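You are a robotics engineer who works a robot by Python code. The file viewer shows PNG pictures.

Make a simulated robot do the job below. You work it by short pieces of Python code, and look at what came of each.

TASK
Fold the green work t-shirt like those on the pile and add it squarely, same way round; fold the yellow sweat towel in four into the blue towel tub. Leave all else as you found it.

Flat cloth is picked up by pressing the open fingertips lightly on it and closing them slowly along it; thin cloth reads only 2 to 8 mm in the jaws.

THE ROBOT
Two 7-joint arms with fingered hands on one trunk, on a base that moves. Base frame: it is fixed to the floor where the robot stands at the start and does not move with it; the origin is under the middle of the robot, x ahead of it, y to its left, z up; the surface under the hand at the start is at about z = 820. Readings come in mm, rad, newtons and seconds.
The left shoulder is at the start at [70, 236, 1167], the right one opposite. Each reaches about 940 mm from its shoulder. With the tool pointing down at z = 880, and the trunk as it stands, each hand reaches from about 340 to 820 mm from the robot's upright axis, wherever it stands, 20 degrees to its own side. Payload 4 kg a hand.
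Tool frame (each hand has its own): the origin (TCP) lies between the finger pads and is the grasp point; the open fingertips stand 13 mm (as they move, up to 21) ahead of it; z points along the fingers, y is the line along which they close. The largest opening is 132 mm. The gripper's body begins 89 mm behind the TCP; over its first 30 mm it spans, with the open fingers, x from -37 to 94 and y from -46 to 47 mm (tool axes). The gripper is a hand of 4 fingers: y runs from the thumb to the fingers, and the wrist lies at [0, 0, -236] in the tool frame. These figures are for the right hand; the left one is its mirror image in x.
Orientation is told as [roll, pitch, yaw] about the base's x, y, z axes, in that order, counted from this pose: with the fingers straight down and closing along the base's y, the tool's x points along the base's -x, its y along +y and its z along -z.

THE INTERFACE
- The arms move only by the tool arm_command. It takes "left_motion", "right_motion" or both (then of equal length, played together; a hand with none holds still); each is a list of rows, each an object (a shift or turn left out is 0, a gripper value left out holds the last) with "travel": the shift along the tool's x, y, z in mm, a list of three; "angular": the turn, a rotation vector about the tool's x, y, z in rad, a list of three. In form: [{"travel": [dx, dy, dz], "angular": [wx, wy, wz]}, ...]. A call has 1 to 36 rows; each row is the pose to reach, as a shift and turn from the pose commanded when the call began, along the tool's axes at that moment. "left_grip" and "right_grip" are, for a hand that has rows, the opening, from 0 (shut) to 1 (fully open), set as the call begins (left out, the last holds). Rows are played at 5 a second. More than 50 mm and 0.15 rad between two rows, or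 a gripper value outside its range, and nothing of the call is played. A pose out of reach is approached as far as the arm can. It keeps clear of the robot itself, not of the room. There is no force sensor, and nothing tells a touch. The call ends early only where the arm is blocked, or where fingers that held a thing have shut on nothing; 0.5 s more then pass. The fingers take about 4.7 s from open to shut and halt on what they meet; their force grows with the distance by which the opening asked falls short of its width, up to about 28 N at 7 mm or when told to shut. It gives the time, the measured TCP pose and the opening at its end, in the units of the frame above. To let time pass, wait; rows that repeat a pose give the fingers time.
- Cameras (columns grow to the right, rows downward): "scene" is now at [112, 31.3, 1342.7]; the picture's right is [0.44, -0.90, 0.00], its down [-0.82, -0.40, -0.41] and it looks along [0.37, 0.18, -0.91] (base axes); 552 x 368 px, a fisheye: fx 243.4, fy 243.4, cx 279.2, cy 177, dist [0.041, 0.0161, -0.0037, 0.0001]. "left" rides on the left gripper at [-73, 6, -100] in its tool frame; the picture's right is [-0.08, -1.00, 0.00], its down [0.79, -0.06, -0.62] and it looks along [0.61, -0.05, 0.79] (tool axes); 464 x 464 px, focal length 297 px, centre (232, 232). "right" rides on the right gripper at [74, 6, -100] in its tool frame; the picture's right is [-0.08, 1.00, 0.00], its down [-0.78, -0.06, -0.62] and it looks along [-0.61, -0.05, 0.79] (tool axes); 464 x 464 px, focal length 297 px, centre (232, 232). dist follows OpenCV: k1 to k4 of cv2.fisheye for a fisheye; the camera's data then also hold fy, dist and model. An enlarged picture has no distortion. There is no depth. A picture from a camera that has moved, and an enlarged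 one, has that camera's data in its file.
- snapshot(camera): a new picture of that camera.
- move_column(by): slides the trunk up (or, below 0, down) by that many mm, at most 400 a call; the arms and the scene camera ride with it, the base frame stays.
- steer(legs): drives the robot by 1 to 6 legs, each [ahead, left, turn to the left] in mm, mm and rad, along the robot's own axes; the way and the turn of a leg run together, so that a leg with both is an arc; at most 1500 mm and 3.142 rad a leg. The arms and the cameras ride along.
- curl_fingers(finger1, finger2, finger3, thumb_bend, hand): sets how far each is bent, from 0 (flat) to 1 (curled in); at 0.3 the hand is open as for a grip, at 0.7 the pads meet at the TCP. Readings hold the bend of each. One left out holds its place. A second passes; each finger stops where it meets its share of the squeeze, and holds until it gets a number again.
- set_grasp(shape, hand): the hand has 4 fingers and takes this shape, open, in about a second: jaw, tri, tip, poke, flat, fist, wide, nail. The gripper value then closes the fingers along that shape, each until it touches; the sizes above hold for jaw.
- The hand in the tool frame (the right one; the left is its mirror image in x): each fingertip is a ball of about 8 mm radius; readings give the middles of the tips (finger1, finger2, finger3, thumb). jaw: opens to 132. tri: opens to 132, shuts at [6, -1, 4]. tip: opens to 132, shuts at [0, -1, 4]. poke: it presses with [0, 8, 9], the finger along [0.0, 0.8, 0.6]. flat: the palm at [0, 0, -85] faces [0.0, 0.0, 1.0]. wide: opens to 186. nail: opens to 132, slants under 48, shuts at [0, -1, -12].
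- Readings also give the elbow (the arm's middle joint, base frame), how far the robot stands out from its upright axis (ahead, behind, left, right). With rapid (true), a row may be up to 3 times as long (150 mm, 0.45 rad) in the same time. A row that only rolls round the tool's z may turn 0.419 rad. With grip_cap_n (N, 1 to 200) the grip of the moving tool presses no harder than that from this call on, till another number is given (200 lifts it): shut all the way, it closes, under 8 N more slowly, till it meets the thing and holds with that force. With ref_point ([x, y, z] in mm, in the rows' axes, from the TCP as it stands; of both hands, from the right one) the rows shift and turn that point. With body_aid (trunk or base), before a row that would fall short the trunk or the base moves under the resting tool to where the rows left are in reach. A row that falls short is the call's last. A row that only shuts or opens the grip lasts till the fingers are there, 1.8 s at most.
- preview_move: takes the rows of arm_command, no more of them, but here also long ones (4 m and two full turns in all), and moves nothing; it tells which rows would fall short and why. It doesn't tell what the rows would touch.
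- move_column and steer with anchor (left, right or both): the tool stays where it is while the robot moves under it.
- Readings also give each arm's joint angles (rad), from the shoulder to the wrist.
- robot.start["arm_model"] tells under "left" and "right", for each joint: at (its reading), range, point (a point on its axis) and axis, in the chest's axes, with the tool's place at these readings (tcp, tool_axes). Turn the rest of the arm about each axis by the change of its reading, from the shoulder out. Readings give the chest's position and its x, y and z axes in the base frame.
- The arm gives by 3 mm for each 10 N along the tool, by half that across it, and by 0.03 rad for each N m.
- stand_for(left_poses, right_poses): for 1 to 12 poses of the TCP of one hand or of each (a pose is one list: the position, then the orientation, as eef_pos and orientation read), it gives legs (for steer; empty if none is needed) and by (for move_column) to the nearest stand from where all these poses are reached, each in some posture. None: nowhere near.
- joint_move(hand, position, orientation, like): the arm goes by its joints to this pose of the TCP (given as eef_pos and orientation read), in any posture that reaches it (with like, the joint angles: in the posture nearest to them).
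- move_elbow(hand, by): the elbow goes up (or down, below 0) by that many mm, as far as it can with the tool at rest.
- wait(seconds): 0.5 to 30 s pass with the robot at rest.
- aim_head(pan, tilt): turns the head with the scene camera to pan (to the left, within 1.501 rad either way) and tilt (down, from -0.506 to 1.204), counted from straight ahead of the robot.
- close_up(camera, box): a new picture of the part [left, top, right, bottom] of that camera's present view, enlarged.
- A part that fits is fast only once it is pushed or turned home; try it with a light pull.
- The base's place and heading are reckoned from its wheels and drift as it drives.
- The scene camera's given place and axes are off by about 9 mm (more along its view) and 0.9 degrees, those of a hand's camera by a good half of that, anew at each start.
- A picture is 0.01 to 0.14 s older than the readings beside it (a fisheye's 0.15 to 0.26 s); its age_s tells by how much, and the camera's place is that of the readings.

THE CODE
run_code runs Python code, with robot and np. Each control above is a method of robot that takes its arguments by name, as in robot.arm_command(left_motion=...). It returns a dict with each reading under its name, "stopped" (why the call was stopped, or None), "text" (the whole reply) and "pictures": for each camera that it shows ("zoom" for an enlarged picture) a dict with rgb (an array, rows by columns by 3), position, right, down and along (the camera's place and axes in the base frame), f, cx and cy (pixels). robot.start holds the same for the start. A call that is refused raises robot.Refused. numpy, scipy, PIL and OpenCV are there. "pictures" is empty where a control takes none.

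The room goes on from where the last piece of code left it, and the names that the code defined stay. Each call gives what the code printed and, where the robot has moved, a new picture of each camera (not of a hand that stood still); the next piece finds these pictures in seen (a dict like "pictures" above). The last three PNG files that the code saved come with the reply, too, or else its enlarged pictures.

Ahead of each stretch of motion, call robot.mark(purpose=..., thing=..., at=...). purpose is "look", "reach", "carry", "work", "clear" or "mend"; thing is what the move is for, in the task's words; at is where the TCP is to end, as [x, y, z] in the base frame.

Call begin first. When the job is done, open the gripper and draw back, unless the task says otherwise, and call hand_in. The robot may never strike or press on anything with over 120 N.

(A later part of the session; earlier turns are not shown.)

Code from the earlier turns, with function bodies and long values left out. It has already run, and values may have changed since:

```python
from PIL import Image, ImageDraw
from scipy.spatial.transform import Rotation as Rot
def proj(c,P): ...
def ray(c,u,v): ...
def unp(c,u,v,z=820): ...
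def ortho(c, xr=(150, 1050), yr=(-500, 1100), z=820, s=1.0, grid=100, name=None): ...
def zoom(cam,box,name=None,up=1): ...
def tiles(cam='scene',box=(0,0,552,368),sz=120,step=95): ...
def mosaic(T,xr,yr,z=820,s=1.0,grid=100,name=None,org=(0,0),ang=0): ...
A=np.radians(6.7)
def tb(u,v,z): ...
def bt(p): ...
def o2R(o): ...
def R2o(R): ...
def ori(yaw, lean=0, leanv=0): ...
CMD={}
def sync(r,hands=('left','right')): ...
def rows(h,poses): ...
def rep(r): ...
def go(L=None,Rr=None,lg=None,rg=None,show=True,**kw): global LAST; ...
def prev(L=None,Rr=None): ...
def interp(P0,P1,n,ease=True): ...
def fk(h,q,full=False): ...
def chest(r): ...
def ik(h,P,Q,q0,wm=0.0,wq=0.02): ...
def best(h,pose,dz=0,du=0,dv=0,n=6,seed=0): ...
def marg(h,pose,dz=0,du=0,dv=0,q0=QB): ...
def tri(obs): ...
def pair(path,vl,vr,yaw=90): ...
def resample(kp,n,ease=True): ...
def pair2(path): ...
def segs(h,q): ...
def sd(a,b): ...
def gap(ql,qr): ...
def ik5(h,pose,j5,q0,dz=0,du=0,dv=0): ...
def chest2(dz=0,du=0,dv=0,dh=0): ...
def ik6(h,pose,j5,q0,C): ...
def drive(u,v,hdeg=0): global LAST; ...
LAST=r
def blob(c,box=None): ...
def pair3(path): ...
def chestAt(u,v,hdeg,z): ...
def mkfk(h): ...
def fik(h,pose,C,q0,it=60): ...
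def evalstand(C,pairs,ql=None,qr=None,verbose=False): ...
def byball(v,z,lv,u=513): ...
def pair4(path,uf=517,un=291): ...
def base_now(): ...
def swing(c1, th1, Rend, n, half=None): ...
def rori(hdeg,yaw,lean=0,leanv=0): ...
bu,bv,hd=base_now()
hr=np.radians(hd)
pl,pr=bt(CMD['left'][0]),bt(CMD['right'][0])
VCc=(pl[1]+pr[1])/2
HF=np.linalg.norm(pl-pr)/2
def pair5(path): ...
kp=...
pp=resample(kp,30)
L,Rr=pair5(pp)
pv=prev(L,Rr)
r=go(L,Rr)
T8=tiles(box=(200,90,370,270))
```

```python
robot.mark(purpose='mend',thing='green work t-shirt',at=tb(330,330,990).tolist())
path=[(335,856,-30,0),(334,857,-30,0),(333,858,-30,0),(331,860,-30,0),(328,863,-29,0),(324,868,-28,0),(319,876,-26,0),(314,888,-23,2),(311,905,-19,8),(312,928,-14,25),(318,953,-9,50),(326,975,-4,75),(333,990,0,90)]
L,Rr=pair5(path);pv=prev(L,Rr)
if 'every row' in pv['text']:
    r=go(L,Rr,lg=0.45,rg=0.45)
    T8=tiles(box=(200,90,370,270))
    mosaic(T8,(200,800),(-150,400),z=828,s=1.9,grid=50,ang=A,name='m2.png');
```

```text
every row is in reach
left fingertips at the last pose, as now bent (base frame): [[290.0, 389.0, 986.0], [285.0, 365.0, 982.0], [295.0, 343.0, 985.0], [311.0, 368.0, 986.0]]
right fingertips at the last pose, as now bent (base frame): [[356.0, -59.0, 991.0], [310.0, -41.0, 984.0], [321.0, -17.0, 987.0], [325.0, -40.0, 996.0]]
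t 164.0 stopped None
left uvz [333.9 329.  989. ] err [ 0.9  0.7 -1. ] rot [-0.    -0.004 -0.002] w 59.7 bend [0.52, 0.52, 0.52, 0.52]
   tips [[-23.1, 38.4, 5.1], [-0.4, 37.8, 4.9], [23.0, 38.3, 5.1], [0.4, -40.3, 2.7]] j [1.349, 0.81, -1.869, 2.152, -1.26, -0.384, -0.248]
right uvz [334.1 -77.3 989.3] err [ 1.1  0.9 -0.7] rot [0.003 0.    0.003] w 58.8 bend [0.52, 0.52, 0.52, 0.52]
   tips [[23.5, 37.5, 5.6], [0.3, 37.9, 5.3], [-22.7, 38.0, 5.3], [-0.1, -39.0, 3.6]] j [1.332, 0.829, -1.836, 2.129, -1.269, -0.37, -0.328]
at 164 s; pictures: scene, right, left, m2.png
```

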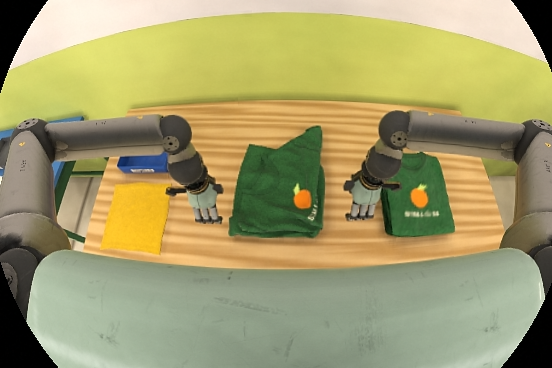

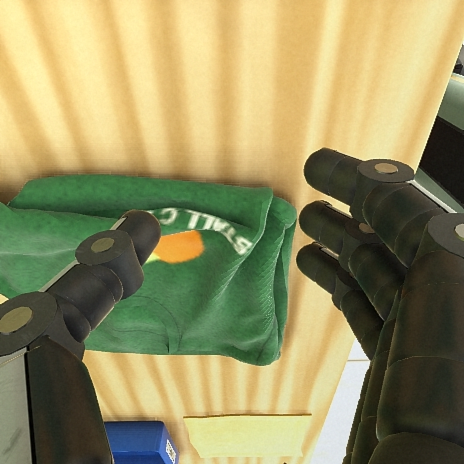

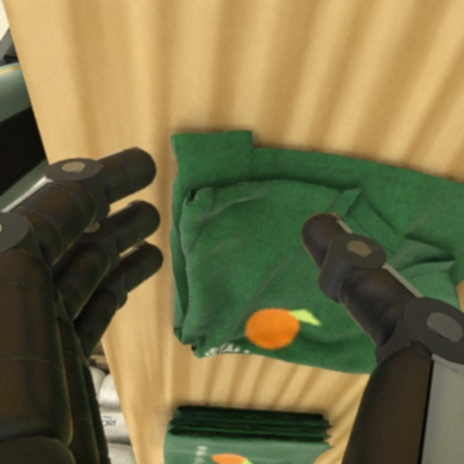

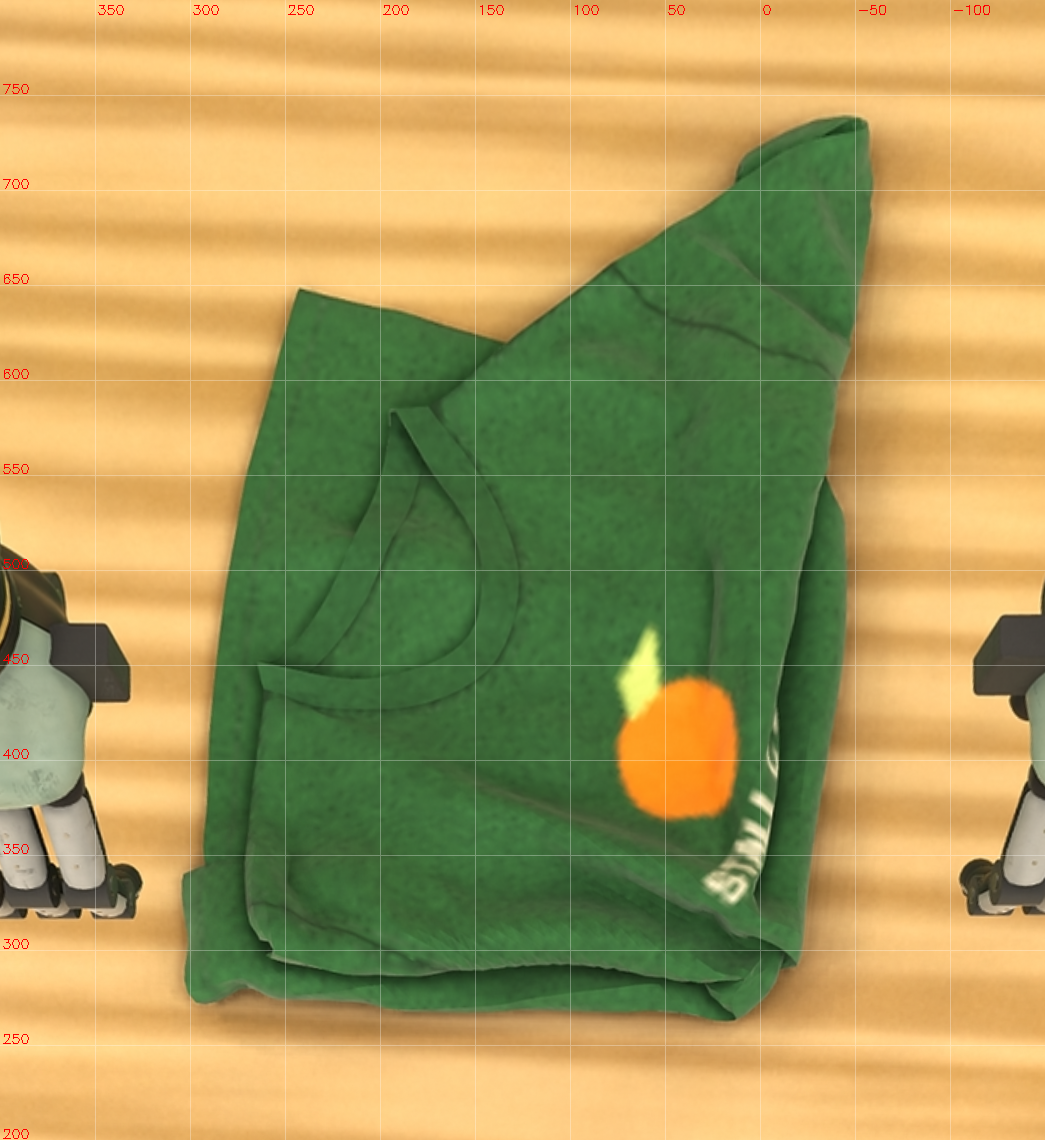

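```python
robot.mark(purpose='mend',thing='green work t-shirt',at=tb(622,240,885).tolist())
r=drive(5,145,0);sync(r)
L=interp(CMD['left'],(tb(622,240,1045),ori(77)),11);Rr=interp(CMD['right'],(tb(660,55,1045),ori(40)),11)
pv=prev(L,Rr)
if 'every row' in pv['text']:
    r=go(L,Rr)
    if not r['stopped']:
        r=robot.move_column(by=-160);LAST=r;sync(r);rep(r)
```

```text
base [  4.6 145.7   0. ] -0.05 None
t 165.6 stopped None
left uvz [377.7 344.4 988.3] err [ 3.7  0.8 -1.7] rot [-0.     0.002 -0.002] w 59.7 bend [0.52, 0.52, 0.52, 0.52]
   tips [[-23.1, 38.4, 5.1], [-0.4, 37.8, 4.9], [23.0, 38.3, 5.1], [0.4, -40.3, 2.7]] j [1.349, 0.808, -1.868, 2.15, -1.26, -0.38, -0.248]
right uvz [385.5 -61.6 988.5] err [ 3.9  1.2 -1.5] rot [0.002 0.002 0.005] w 58.8 bend [0.52, 0.52, 0.52, 0.52]
   tips [[23.5, 37.5, 5.6], [0.3, 37.9, 5.3], [-22.7, 38.0, 5.3], [-0.1, -39.0, 3.6]] j [1.332, 0.826, -1.836, 2.128, -1.269, -0.37, -0.326]
every row is in reach
left fingertips at the last pose, as now bent (base frame): [[552.0, 337.0, 1042.0], [550.0, 314.0, 1042.0], [547.0, 292.0, 1042.0], [627.0, 306.0, 1044.0]]
right fingertips at the last pose, as now bent (base frame): [[603.0, 140.0, 1042.0], [619.0, 157.0, 1042.0], [635.0, 174.0, 1042.0], [675.0, 104.0, 1043.0]]
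t 168.9 stopped None
left uvz [ 619.9  239.4 1047.5] err [-2.1 -0.6  2.5] rot [-0.003 -0.004 -0.002] w 59.7 bend [0.52, 0.52, 0.52, 0.52]
   tips [[-23.1, 38.4, 5.1], [-0.4, 37.8, 4.9], [23.0, 38.3, 5.1], [0.4, -40.3, 2.7]] j [1.588, 0.237, -1.939, 1.211, -1.227, 0.134, -0.803]
right uvz [ 658.2   54.7 1045.7] err [-1.8 -0.3  0.7] rot [-0.     0.     0.005] w 58.8 bend [0.52, 0.52, 0.52, 0.52]
   tips [[23.5, 37.5, 5.6], [0.3, 37.9, 5.3], [-22.7, 38.0, 5.3], [-0.1, -39.0, 3.6]] j [1.555, 0.112, -1.946, 0.92, -1.253, 0.208, 0.141]
t 171.3 stopped None
left uvz [619.6 239.  887.5] err [0. 0. 0.] rot [-0.  0. -0.] w 59.7 bend [0.52, 0.52, 0.52, 0.52]
   tips [[-23.1, 38.4, 5.1], [-0.4, 37.8, 4.9], [23.0, 38.3, 5.1], [0.4, -40.3, 2.7]] j [1.588, 0.234, -1.941, 1.206, -1.225, 0.136, -0.805]
right uvz [657.3  54.3 886.6] err [0. 0. 0.] rot [ 0.  0. -0.] w 58.8 bend [0.52, 0.52, 0.52, 0.52]
   tips [[23.5, 37.5, 5.6], [0.3, 37.9, 5.3], [-22.7, 38.0, 5.3], [-0.1, -39.0, 3.6]] j [1.557, 0.112, -1.948, 0.918, -1.255, 0.211, 0.15]
at 171 s; pictures: scene, right, left
```

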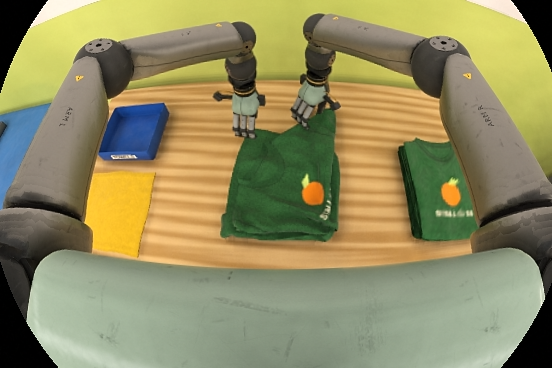

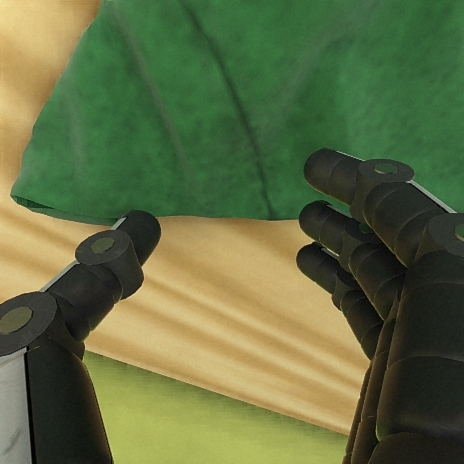

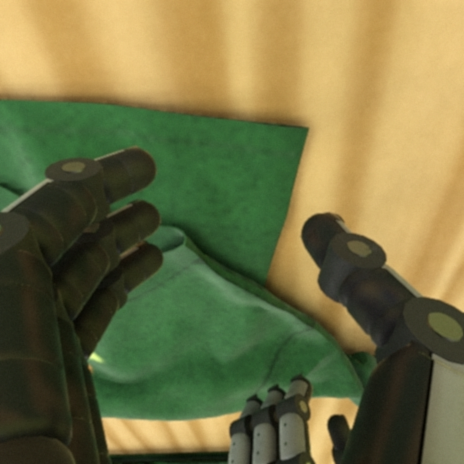

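```python
def overlay(h,pose,name,zt=823,up=2):
    c=seen[h];im=Image.fromarray(c['rgb']).resize((464*up,464*up),Image.LANCZOS);d=ImageDraw.Draw(im)
    for t in LAST[h+'_fingertips']:
        p=pose[0]+pose[1]@np.array(t);p[2]=zt
        pts=[tuple(proj(c,p+8*np.array([np.cos(a),np.sin(a),0]))*up) for a in np.linspace(0,6.3,20)];d.line(pts,fill='red',width=2)
    im.save(name)
c=seen['left'];print('H',[bt(unp(c,*p,823)).round() for p in[(308,128),(266,282),(100,104),(180,228)]])
c=seen['right'];print('S',[bt(unp(c,*p,824)).round() for p in[(271,220),(160,217),(185,5)]])
PH=(tb(617,236,831),ori(77));PS=(tb(657,57,831),ori(40))
overlay('left',PH,'z1.png');overlay('right',PS,'z2.png')
```

```text
H [array([664., 249., 823.]), array([631., 129., 823.]), array([556., 279., 823.]), array([577., 193., 823.])]
S [array([677., 101., 824.]), array([718.,  38., 824.]), array([610.,  -4., 824.])]
at 171 s; pictures: z1.png, z2.png
```

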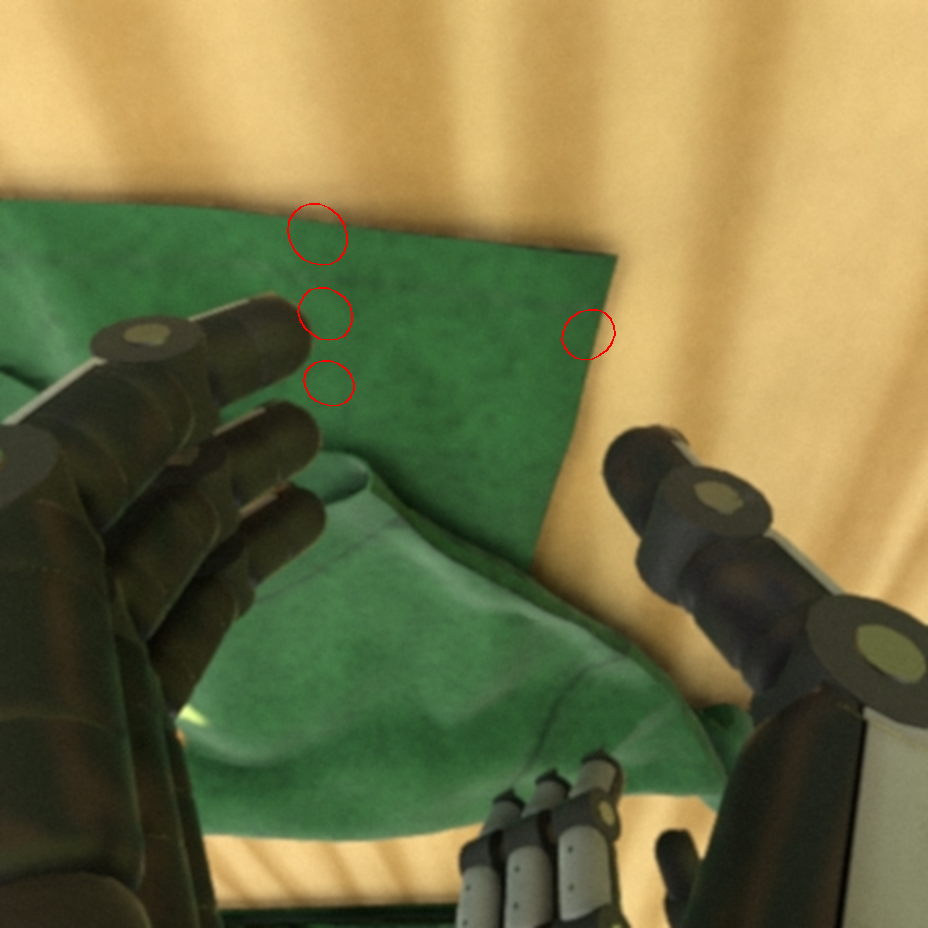

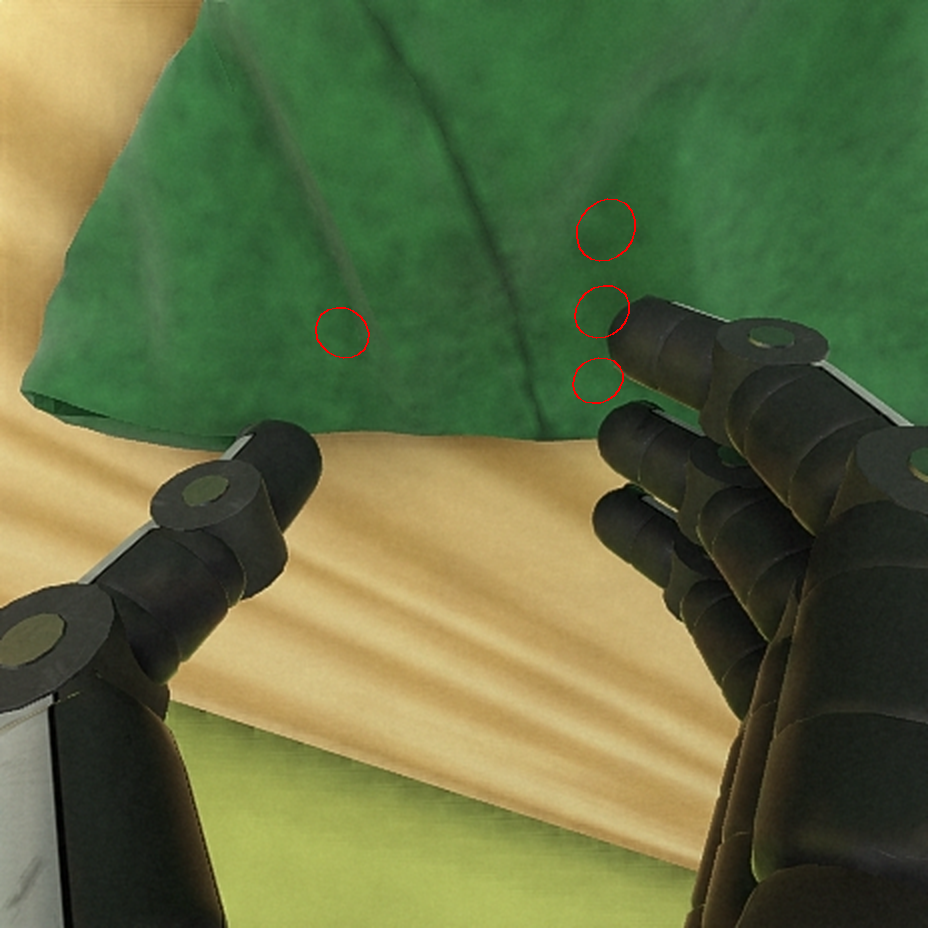

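```python
robot.mark(purpose='mend',thing='green work t-shirt',at=tb(612,235,832).tolist())
L=interp(CMD['left'],(tb(612,235,840),ori(77)),4)+[(tb(612,235,z),ori(77)) for z in(835,832)]
Rr=interp(CMD['right'],(tb(672,58,840),ori(40)),4)+[(tb(672,58,z),ori(40)) for z in(835,832)]
r=go(L,Rr)
dl=r['left_eef_pos'][2]-832;dr=r['right_eef_pos'][2]-832
zl=832+dl-2.3 if dl>1.3 else 830.5;zr=832+dr-2.3 if dr>1.3 else 830.5;print(zl,zr)
r=go([(tb(612,235,zl),ori(77))]*12,[(tb(672,58,zr),ori(40))]*12,lg=0,rg=0)
```

```text
t 173.0 stopped None
left uvz [611.7 235.4 835.4] err [-0.3  0.4  3.4] rot [0.001 0.003 0.   ] w 59.3 bend [0.52, 0.52, 0.52, 0.52]
   tips [[-22.8, 36.9, 5.4], [0.5, 36.7, 4.7], [23.0, 37.4, 4.7], [0.4, -40.3, 2.7]] j [1.496, 0.195, -1.972, 1.131, -1.162, 0.106, -0.827]
right uvz [673.8  58.6 834.2] err [1.8 0.6 2.2] rot [-0.005 -0.008  0.004] w 58.8 bend [0.52, 0.52, 0.52, 0.52]
   tips [[23.5, 37.5, 5.6], [0.3, 37.9, 5.3], [-22.7, 38.0, 5.3], [0.8, -38.1, 3.0]] j [1.447, -0.031, -2.047, 0.618, -1.175, 0.29, 0.038]
833.1 831.9000000000001
t 175.9 stopped None
left uvz [611.8 234.7 836.6] err [-0.2 -0.3  3.5] rot [-0.002 -0.001  0.   ] w 0.0 bend [0.69, 0.67, 0.69, 0.7]
   tips [[-23.6, 9.4, 5.6], [0.2, 12.3, 5.4], [23.3, 10.1, 6.5], [-0.3, -10.2, 4.6]] j [1.497, 0.201, -1.97, 1.14, -1.159, 0.101, -0.824]
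right uvz [675.2  58.  835.3] err [3.2 0.  3.4] rot [-0.005 -0.011  0.005] w 2.7 bend [0.71, 0.72, 0.71, 0.65]
   tips [[22.5, 3.6, 6.0], [0.3, 2.0, 7.6], [-23.5, 4.7, 4.5], [-0.2, -19.3, 3.8]] j [1.449, -0.031, -2.047, 0.614, -1.175, 0.291, 0.037]
at 176 s; pictures: scene, right, left
```

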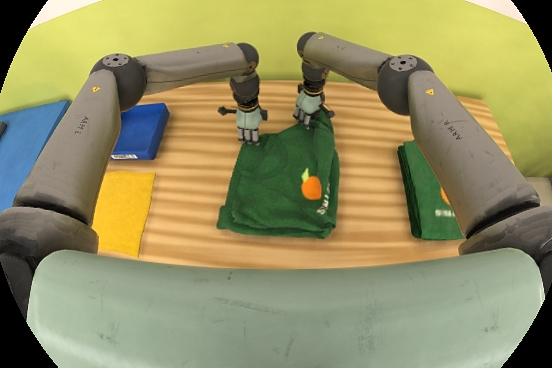

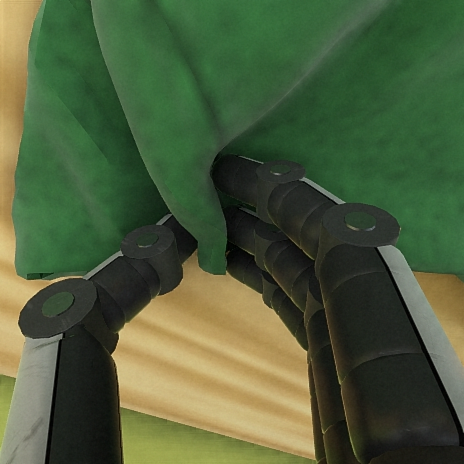

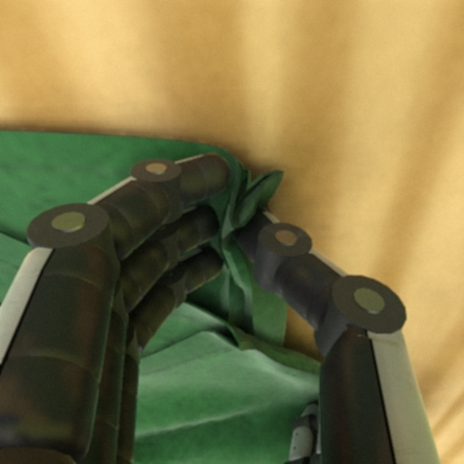

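```python
def spline(kp,n,ease=True):
    from scipy.interpolate import PchipInterpolator
    kp=np.asarray(kp,float);f=PchipInterpolator(np.linspace(0,1,len(kp)),kp);t=np.arange(1,n+1)/n
    if ease: t=0.5*t+0.5*(3*t*t-2*t**3)
    return f(t)
kS=[(672,58,833,40,0),(635,55,915,42,0),(560,35,1010,52,-4),(520,-20,1090,66,-8),(545,-90,1140,80,-12),(580,-122,1170,90,-15)]
kH=[(612,235,834,77,0),(612,240,850,78,0),(610,262,880,80,-2),(603,310,950,84,-6),(592,365,1070,88,-11),(580,405,1170,90,-15)]
L=[(tb(*p[:3]),ori(p[3],p[4])) for p in spline(kH,24)];Rr=[(tb(*p[:3]),ori(p[3],p[4])) for p in spline(kS,24)]
robot.mark(purpose='mend',thing='green work t-shirt',at=L[-1][0].tolist())
pv=prev(L,Rr)
if 'every row' in pv['text']:
    r=go(L,Rr);zoom('scene',[130,20,430,270],'z3.png',2);
```

```text
every row is in reach
left fingertips at the last pose, as now bent (base frame): [[518.0, 492.0, 1162.0], [518.0, 469.0, 1161.0], [524.0, 446.0, 1162.0], [539.0, 471.0, 1168.0]]
right fingertips at the last pose, as now bent (base frame): [[592.0, -77.0, 1163.0], [590.0, -54.0, 1164.0], [586.0, -31.0, 1163.0], [610.0, -51.0, 1171.0]]
t 181.3 stopped None
left uvz [ 579.2  404.6 1169.4] err [-0.8 -0.4 -0.6] rot [0.002 0.004 0.003] w 0.0 bend [0.79, 0.6, 0.79, 0.93]
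   tips [[-23.6, -13.5, -2.1], [0.0, 21.5, 10.9], [23.5, -13.0, -1.5], [0.0, 6.9, -1.0]] j [2.354, 0.752, -2.114, 1.847, -1.307, 0.311, -0.536]
right uvz [ 579.7 -122.8 1168.9] err [-0.3 -0.8 -1.1] rot [-0.     0.002  0.002] w 0.0 bend [0.78, 0.68, 0.79, 0.68]
   tips [[22.7, -12.2, -1.1], [0.3, 9.3, 7.4], [-23.1, -11.6, -2.0], [-0.3, -7.1, -0.2]] j [2.398, 0.749, -2.182, 1.854, -1.26, 0.328, -0.539]
at 181 s; pictures: scene, right, left, z3.png
```

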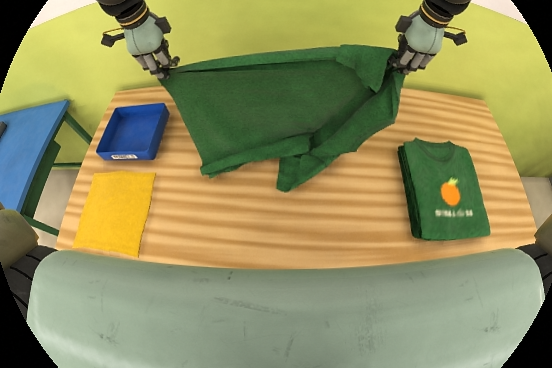

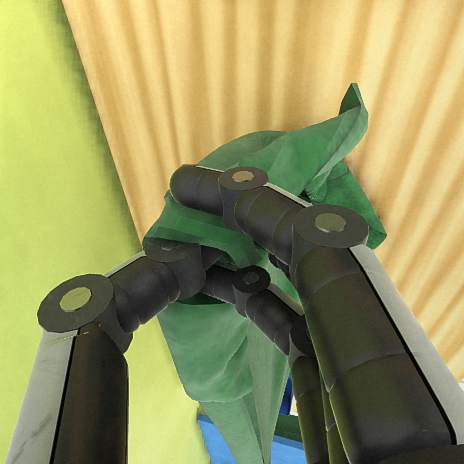

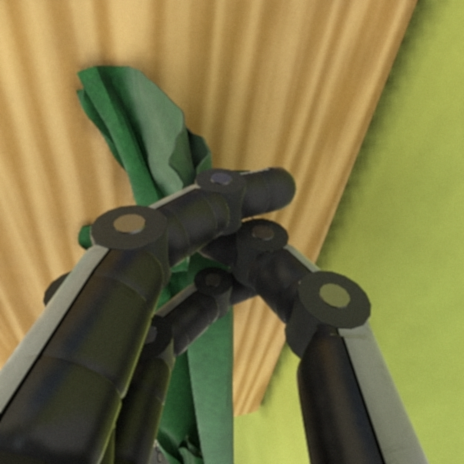

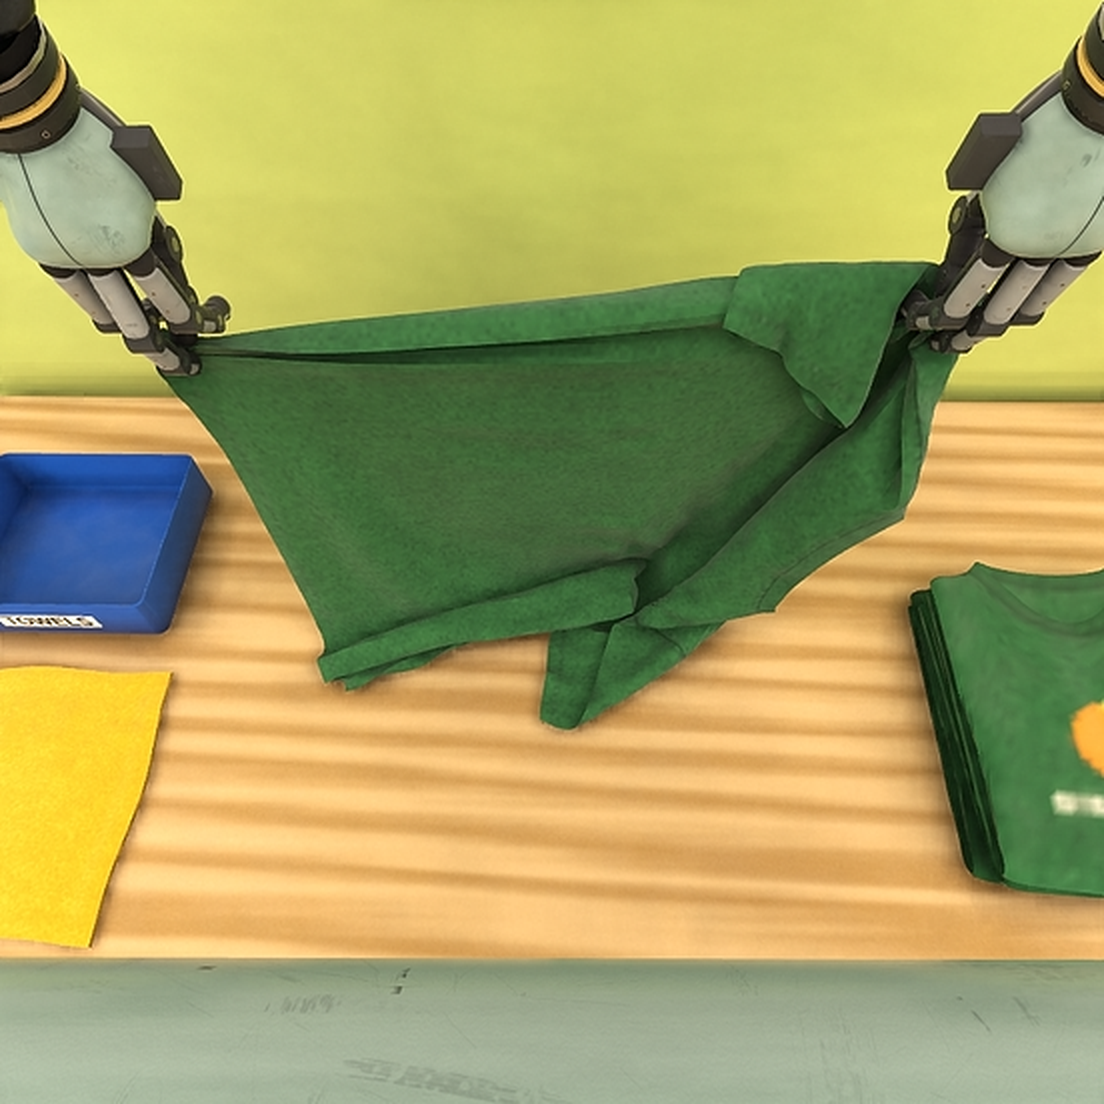

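```python
robot.mark(purpose='mend',thing='green work t-shirt',at=tb(700,402,1400).tolist())
r=robot.move_column(by=160);LAST=r
for h in CMD: CMD[h]=(CMD[h][0]+np.array([0,0,160.]),CMD[h][1])
L=interp(CMD['left'],(tb(700,402,1405),ori(90,-30)),8);Rr=interp(CMD['right'],(tb(700,-120,1395),ori(90,-30)),8)
pv=prev(L,Rr)
if 'every row' in pv['text']:
    r=go(L,Rr);zoom('scene',[130,0,430,250],'z3.png',2);
```

```text
every row is in reach
left fingertips at the last pose, as now bent (base frame): [[656.0, 505.0, 1413.0], [634.0, 480.0, 1385.0], [661.0, 460.0, 1413.0], [640.0, 480.0, 1402.0]]
right fingertips at the last pose, as now bent (base frame): [[722.0, -59.0, 1402.0], [705.0, -38.0, 1384.0], [715.0, -14.0, 1402.0], [715.0, -37.0, 1399.0]]
t 186.1 stopped None
left uvz [ 700.6  402.2 1404.3] err [ 0.6  0.2 -0.7] rot [0.005 0.007 0.003] w 0.0 bend [0.79, 0.6, 0.79, 0.94]
   tips [[-23.6, -13.5, -2.1], [0.5, 20.5, 10.0], [23.5, -13.0, -1.5], [-0.4, 6.4, -1.4]] j [2.346, 0.62, -2.117, 1.531, -1.185, 0.218, -0.675]
right uvz [ 700.8 -120.7 1394.4] err [ 0.8 -0.7 -0.6] rot [-0.003 -0.     0.003] w 0.0 bend [0.78, 0.68, 0.79, 0.68]
   tips [[22.7, -12.2, -1.1], [0.3, 9.3, 7.4], [-23.1, -11.6, -2.0], [-0.3, -7.1, -0.2]] j [2.365, 0.632, -2.171, 1.562, -1.131, 0.216, -0.661]
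at 186 s; pictures: scene, right, left, z3.png
```

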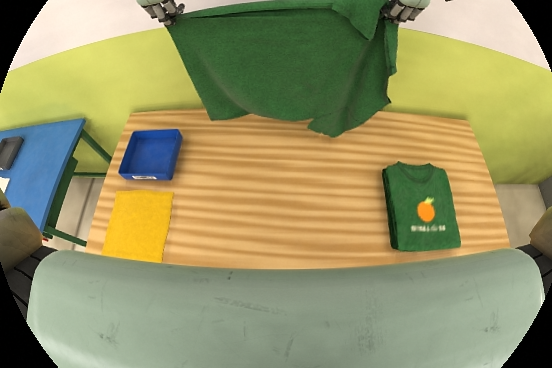

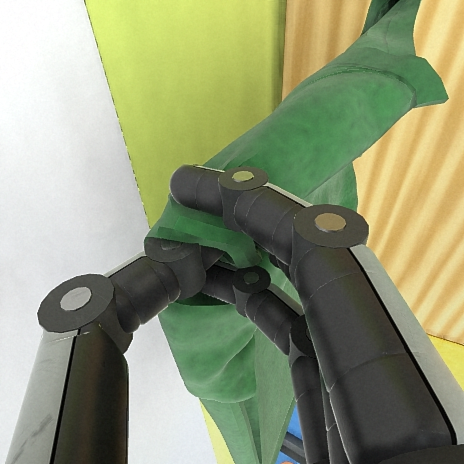

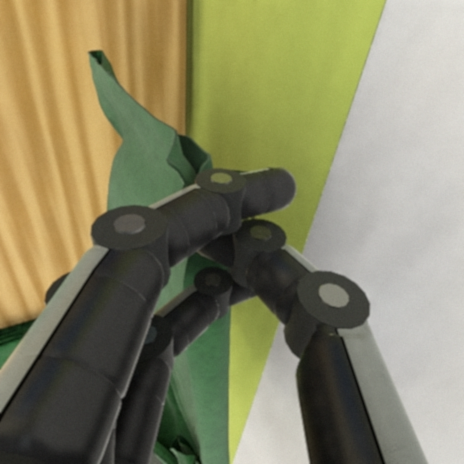

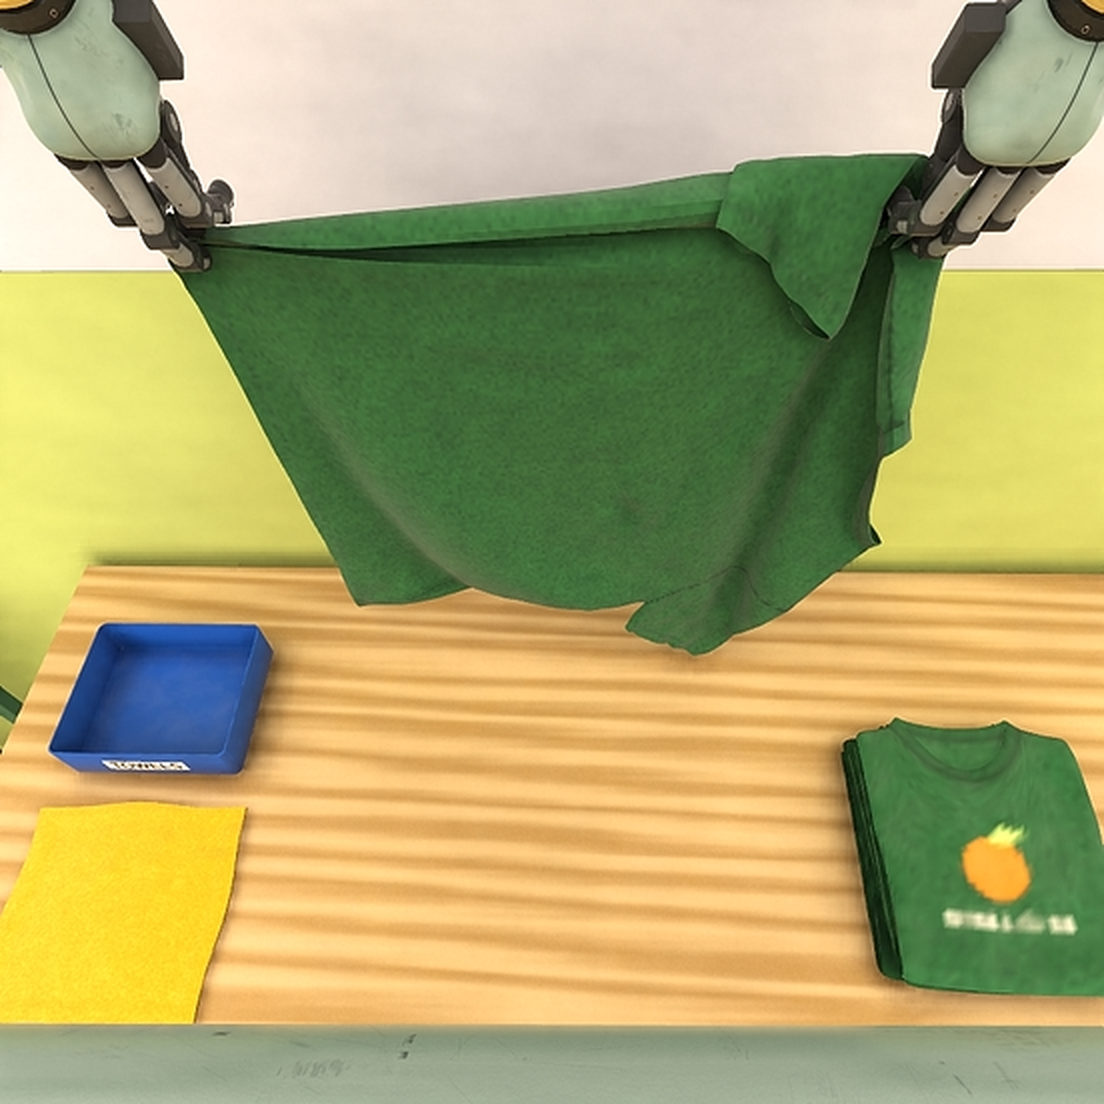

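```python
import time
r=robot.snapshot(camera='scene')
print(r['text'])
from PIL import Image
Image.fromarray(r['pictures']['scene']['rgb']).resize((1104,736)).save('s.png')
```

```text
taken
at 188 s; pictures: s.png
```

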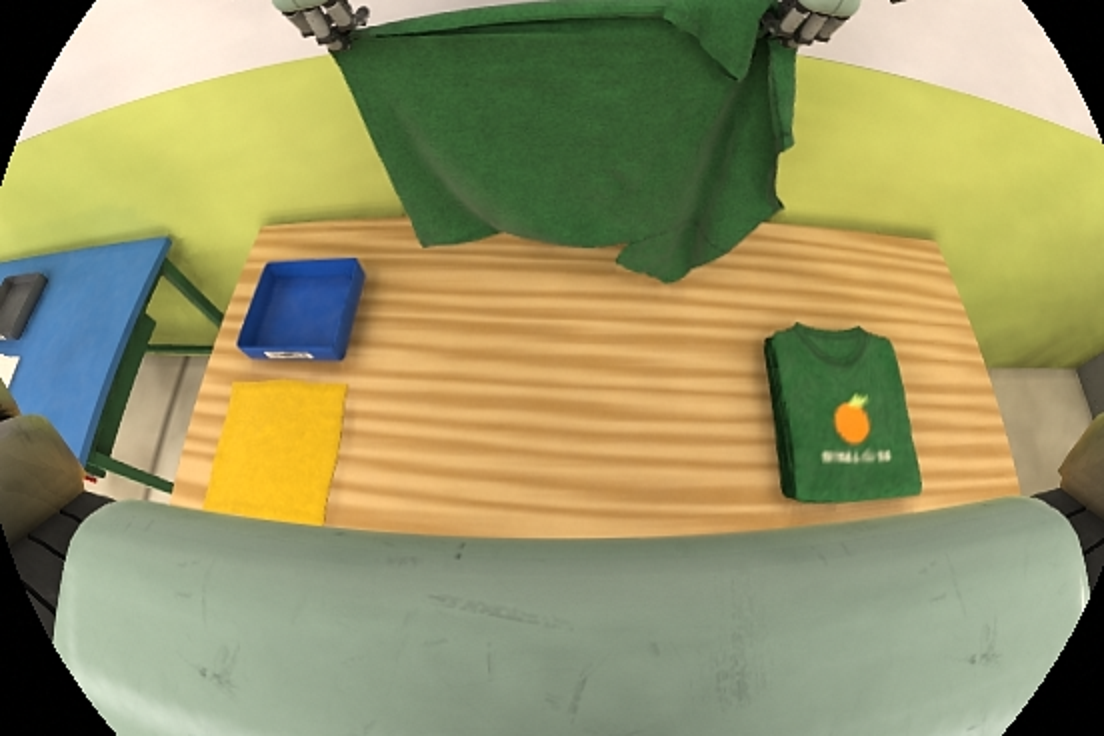

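```python
a=robot.snapshot(camera='left')['pictures']['left'];b=robot.snapshot(camera='right')['pictures']['right']
Image.fromarray(np.hstack([a['rgb'],b['rgb']])).resize((1392,696)).save('h.png')
zoom('scene',[150,0,420,170],'z.png',2)
rep(LAST)
print(LAST['text'])
print(base_now())
```

```text
t 186.1 stopped None
left uvz [ 700.6  402.2 1404.3] err [ 0.6  0.2 -0.7] rot [0.005 0.007 0.003] w 0.0 bend [0.79, 0.6, 0.79, 0.94]
   tips [[-23.6, -13.5, -2.1], [0.5, 20.5, 10.0], [23.5, -13.0, -1.5], [-0.4, 6.4, -1.4]] j [2.346, 0.62, -2.117, 1.531, -1.185, 0.218, -0.675]
right uvz [ 700.8 -120.7 1394.4] err [ 0.8 -0.7 -0.6] rot [-0.003 -0.     0.003] w 0.0 bend [0.78, 0.68, 0.79, 0.68]
   tips [[22.7, -12.2, -1.1], [0.3, 9.3, 7.4], [-23.1, -11.6, -2.0], [-0.3, -7.1, -0.2]] j [2.365, 0.632, -2.171, 1.562, -1.131, 0.216, -0.661]
t: 186.1
left_eef_pos: [648.9, 481.2, 1404.3]
left_orientation: [-0.517, -0.005, 1.691]
left_width: 0.0
left_shape: jaw
left_bend: [0.79, 0.6, 0.79, 0.94]
left_fingertips: [[-23.6, -13.5, -2.1], [0.5, 20.5, 10.0], [23.5, -13.0, -1.5], [-0.4, 6.4, -1.4]]
left_joint angles: [2.346, 0.62, -2.117, 1.531, -1.185, 0.218, -0.675]
left_elbow: [234.0, 590.2, 1654.8]
right_eef_pos: [710.1, -38.1, 1394.4]
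right_orientation: [-0.524, 0.003, 1.691]
right_width: 0.0
right_shape: jaw
right_bend: [0.78, 0.68, 0.79, 0.68]
right_fingertips: [[22.7, -12.2, -1.1], [0.3, 9.3, 7.4], [-23.1, -11.6, -2.0], [-0.3, -7.1, -0.2]]
right_joint angles: [2.365, 0.632, -2.171, 1.562, -1.131, 0.216, -0.661]
right_elbow: [327.8, -240.0, 1656.0]
left joints allow a turn about the tool's z of: [2.443, -3.665]
right joints allow a turn about the tool's z of: [3.665, -2.443]
trunk travel left (down, up): [-937.0, 3.0]
robot x, y, heading: [-12.7, 145.2, 0.116]
stands out: [730.0, 290.0, 500.0, 510.0]
chest position: [-2.8, 143.6, 1457.1]
chest axes: [[0.993, 0.1177, -0.0045], [-0.1177, 0.9931, 0.0002], [0.0045, 0.0003, 1.0]]
head pan, tilt: [0.0, 1.1]
(np.float64(4.327323777684402), np.float64(145.6900966741497), np.float64(-0.05368957648245011))
at 189 s; pictures: h.png, z.png
```

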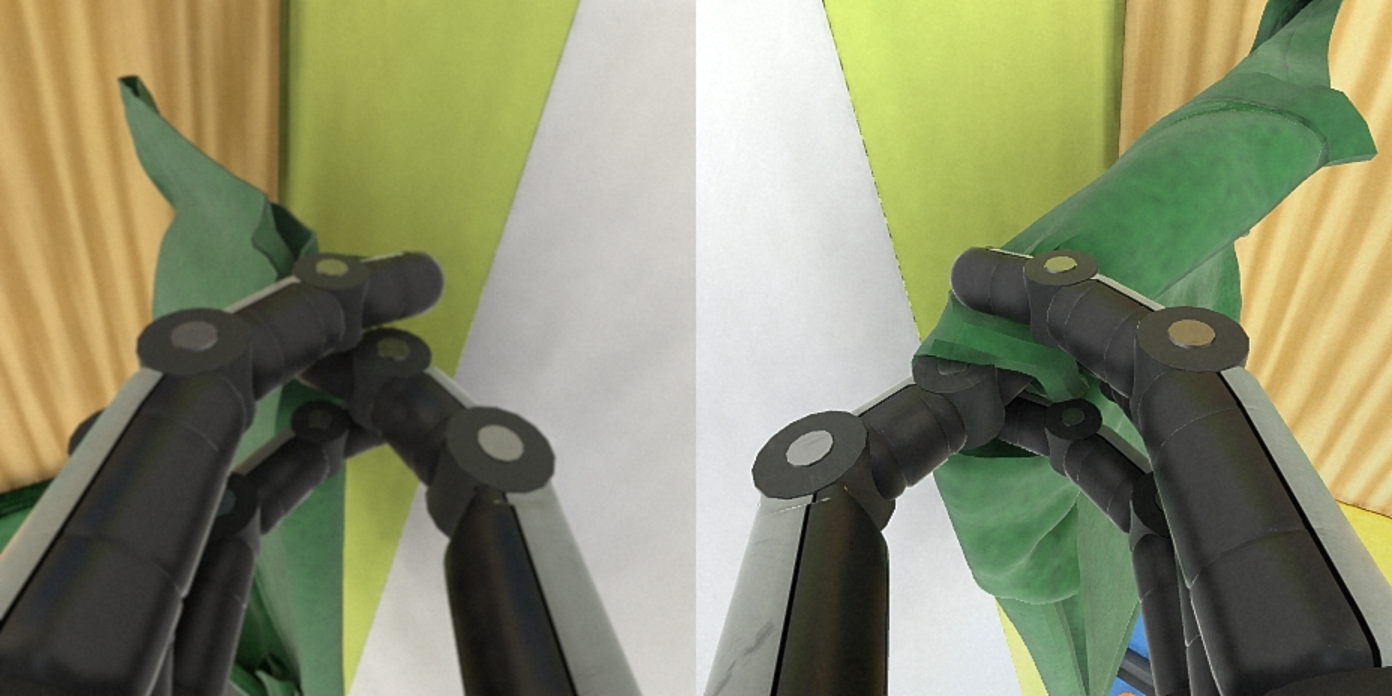

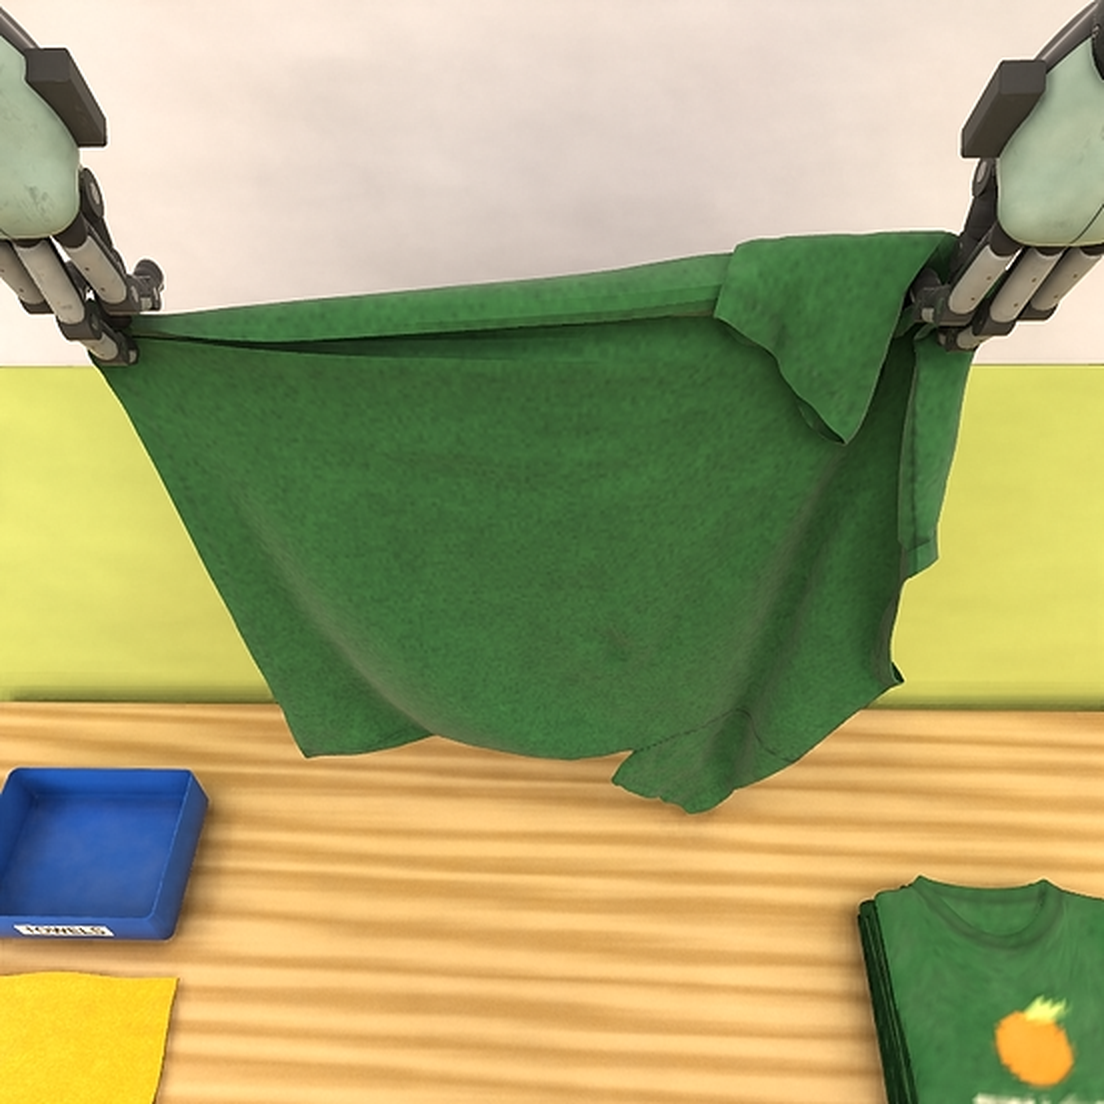

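```python
print(bt(CMD['left'][0]),bt(CMD['right'][0]))
def laypath(uf,ue,le):
    kp=np.array([[700,402,1405,-30,10],[765,440,1428,-36,10],[uf,470,1412,-42,10],[uf-45,472,1350,-40,9],[640,472,1220,-32,6],[480,472,1068,-24,3],[340,472,932,le-3,1],[ue,472,852,le,0]],float)
    f=spline(kp,400,ease=False)
    s=np.r_[0,np.cumsum(np.linalg.norm(np.diff(f[:,:3],axis=0),axis=1))]
    n=34;t=np.arange(1,n+1)/n;t=0.5*t+0.5*(3*t*t-2*t**3)
    P=np.stack([np.interp(t*s[-1],s,f[:,i]) for i in range(5)],1)
    L=[(tb(p[0],p[1],p[2]),ori(90,p[3])) for p in P]
    Rr=[(tb(p[0],p[1]-521,p[2]-p[4]),ori(90,p[3])) for p in P]
    return L,Rr
for uf,ue,le in[(820,250,-15),(810,250,-5),(800,260,0)]:
    L,Rr=laypath(uf,ue,le);print(uf,ue,le);pv=prev(L,Rr)
```

```text
[ 700.  402. 1405.] [ 700. -120. 1395.]
820 250 -15
every row is in reach
left fingertips at the last pose, as now bent (base frame): [[202.0, 522.0, 857.0], [175.0, 495.0, 837.0], [207.0, 476.0, 857.0], [185.0, 496.0, 851.0]]
right fingertips at the last pose, as now bent (base frame): [[269.0, -42.0, 855.0], [249.0, -21.0, 841.0], [263.0, 3.0, 856.0], [262.0, -20.0, 853.0]]
810 250 -5
every row is in reach
left fingertips at the last pose, as now bent (base frame): [[203.0, 522.0, 855.0], [172.0, 495.0, 840.0], [208.0, 476.0, 855.0], [185.0, 496.0, 852.0]]
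right fingertips at the last pose, as now bent (base frame): [[270.0, -42.0, 853.0], [247.0, -22.0, 842.0], [263.0, 4.0, 854.0], [262.0, -20.0, 851.0]]
800 260 0
every row is in reach
left fingertips at the last pose, as now bent (base frame): [[213.0, 523.0, 854.0], [181.0, 496.0, 842.0], [218.0, 477.0, 854.0], [195.0, 498.0, 853.0]]
right fingertips at the last pose, as now bent (base frame): [[280.0, -41.0, 852.0], [256.0, -20.0, 843.0], [273.0, 5.0, 853.0], [272.0, -19.0, 851.0]]
at 189 s; pictures: scene
```

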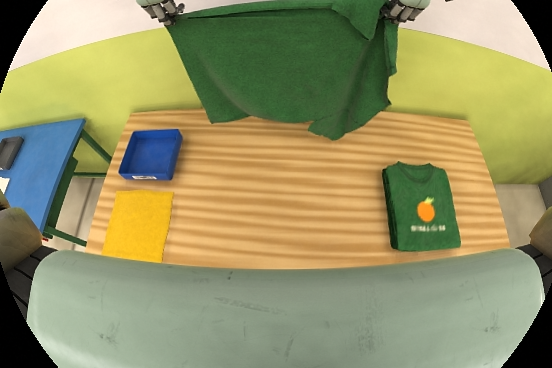

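```python
L,Rr=laypath(820,250,-15)
robot.mark(purpose='mend',thing='green work t-shirt',at=[float(x) for x in L[-1][0]])
r=go(L,Rr)
zoom('scene',[110,80,430,300],'z.png',1)
```

```text
t 196.2 stopped None
left uvz [249.3 471.7 851.9] err [-0.7 -0.3 -0.1] rot [-0.002 -0.003  0.007] w 0.0 bend [0.79, 0.6, 0.79, 0.95]
   tips [[-23.6, -13.5, -2.1], [0.0, 22.1, 10.0], [23.5, -13.0, -1.5], [-0.7, 8.3, -2.5]] j [0.759, 1.274, -2.115, 2.11, 0.045, -0.801, -1.445]
right uvz [251.5 -50.4 850.4] err [ 1.5 -1.4 -1.6] rot [-0.003 -0.003  0.002] w 0.0 bend [0.79, 0.68, 0.79, 0.68]
   tips [[22.7, -12.2, -1.1], [0.3, 9.3, 7.4], [-23.1, -11.6, -2.0], [-0.3, -7.1, -0.2]] j [0.913, 0.826, -2.239, 2.129, -0.258, -1.126, -0.904]
at 196 s; pictures: scene, right, left, z.png
```

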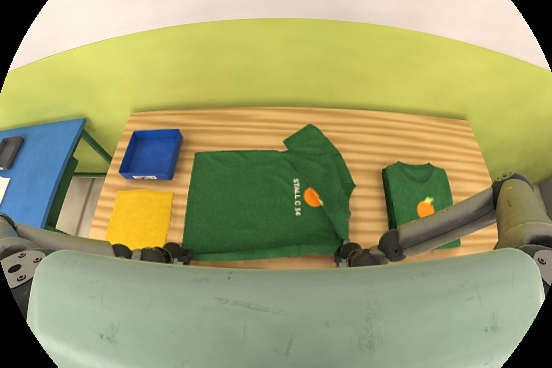

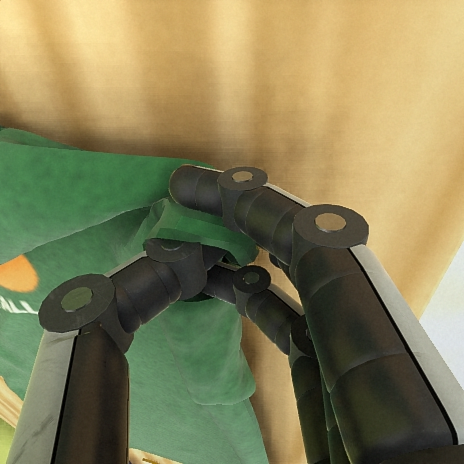

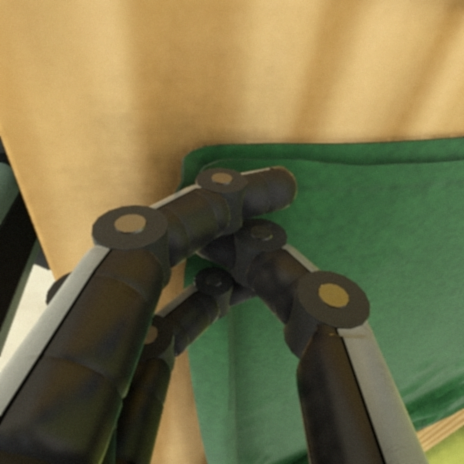

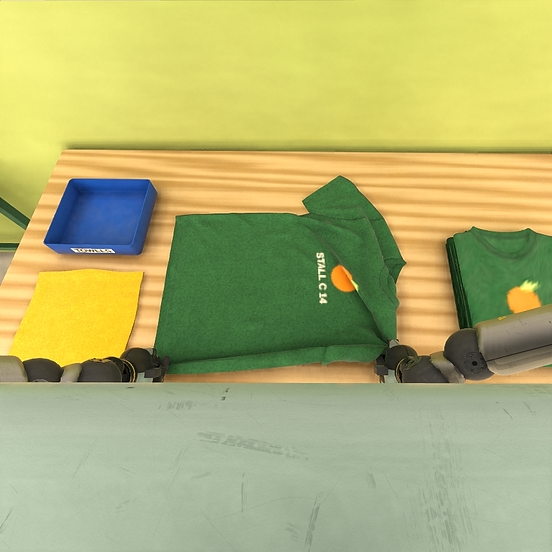

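```python
T=tiles(box=(160,105,400,280))
mosaic(T,(150,900),(-300,600),z=824,s=1.2,grid=50,ang=A,name='m.png')
zoom('scene',[270,115,390,275],'z.png',2)
```

```text
at 197 s; pictures: m.png, z.png
```

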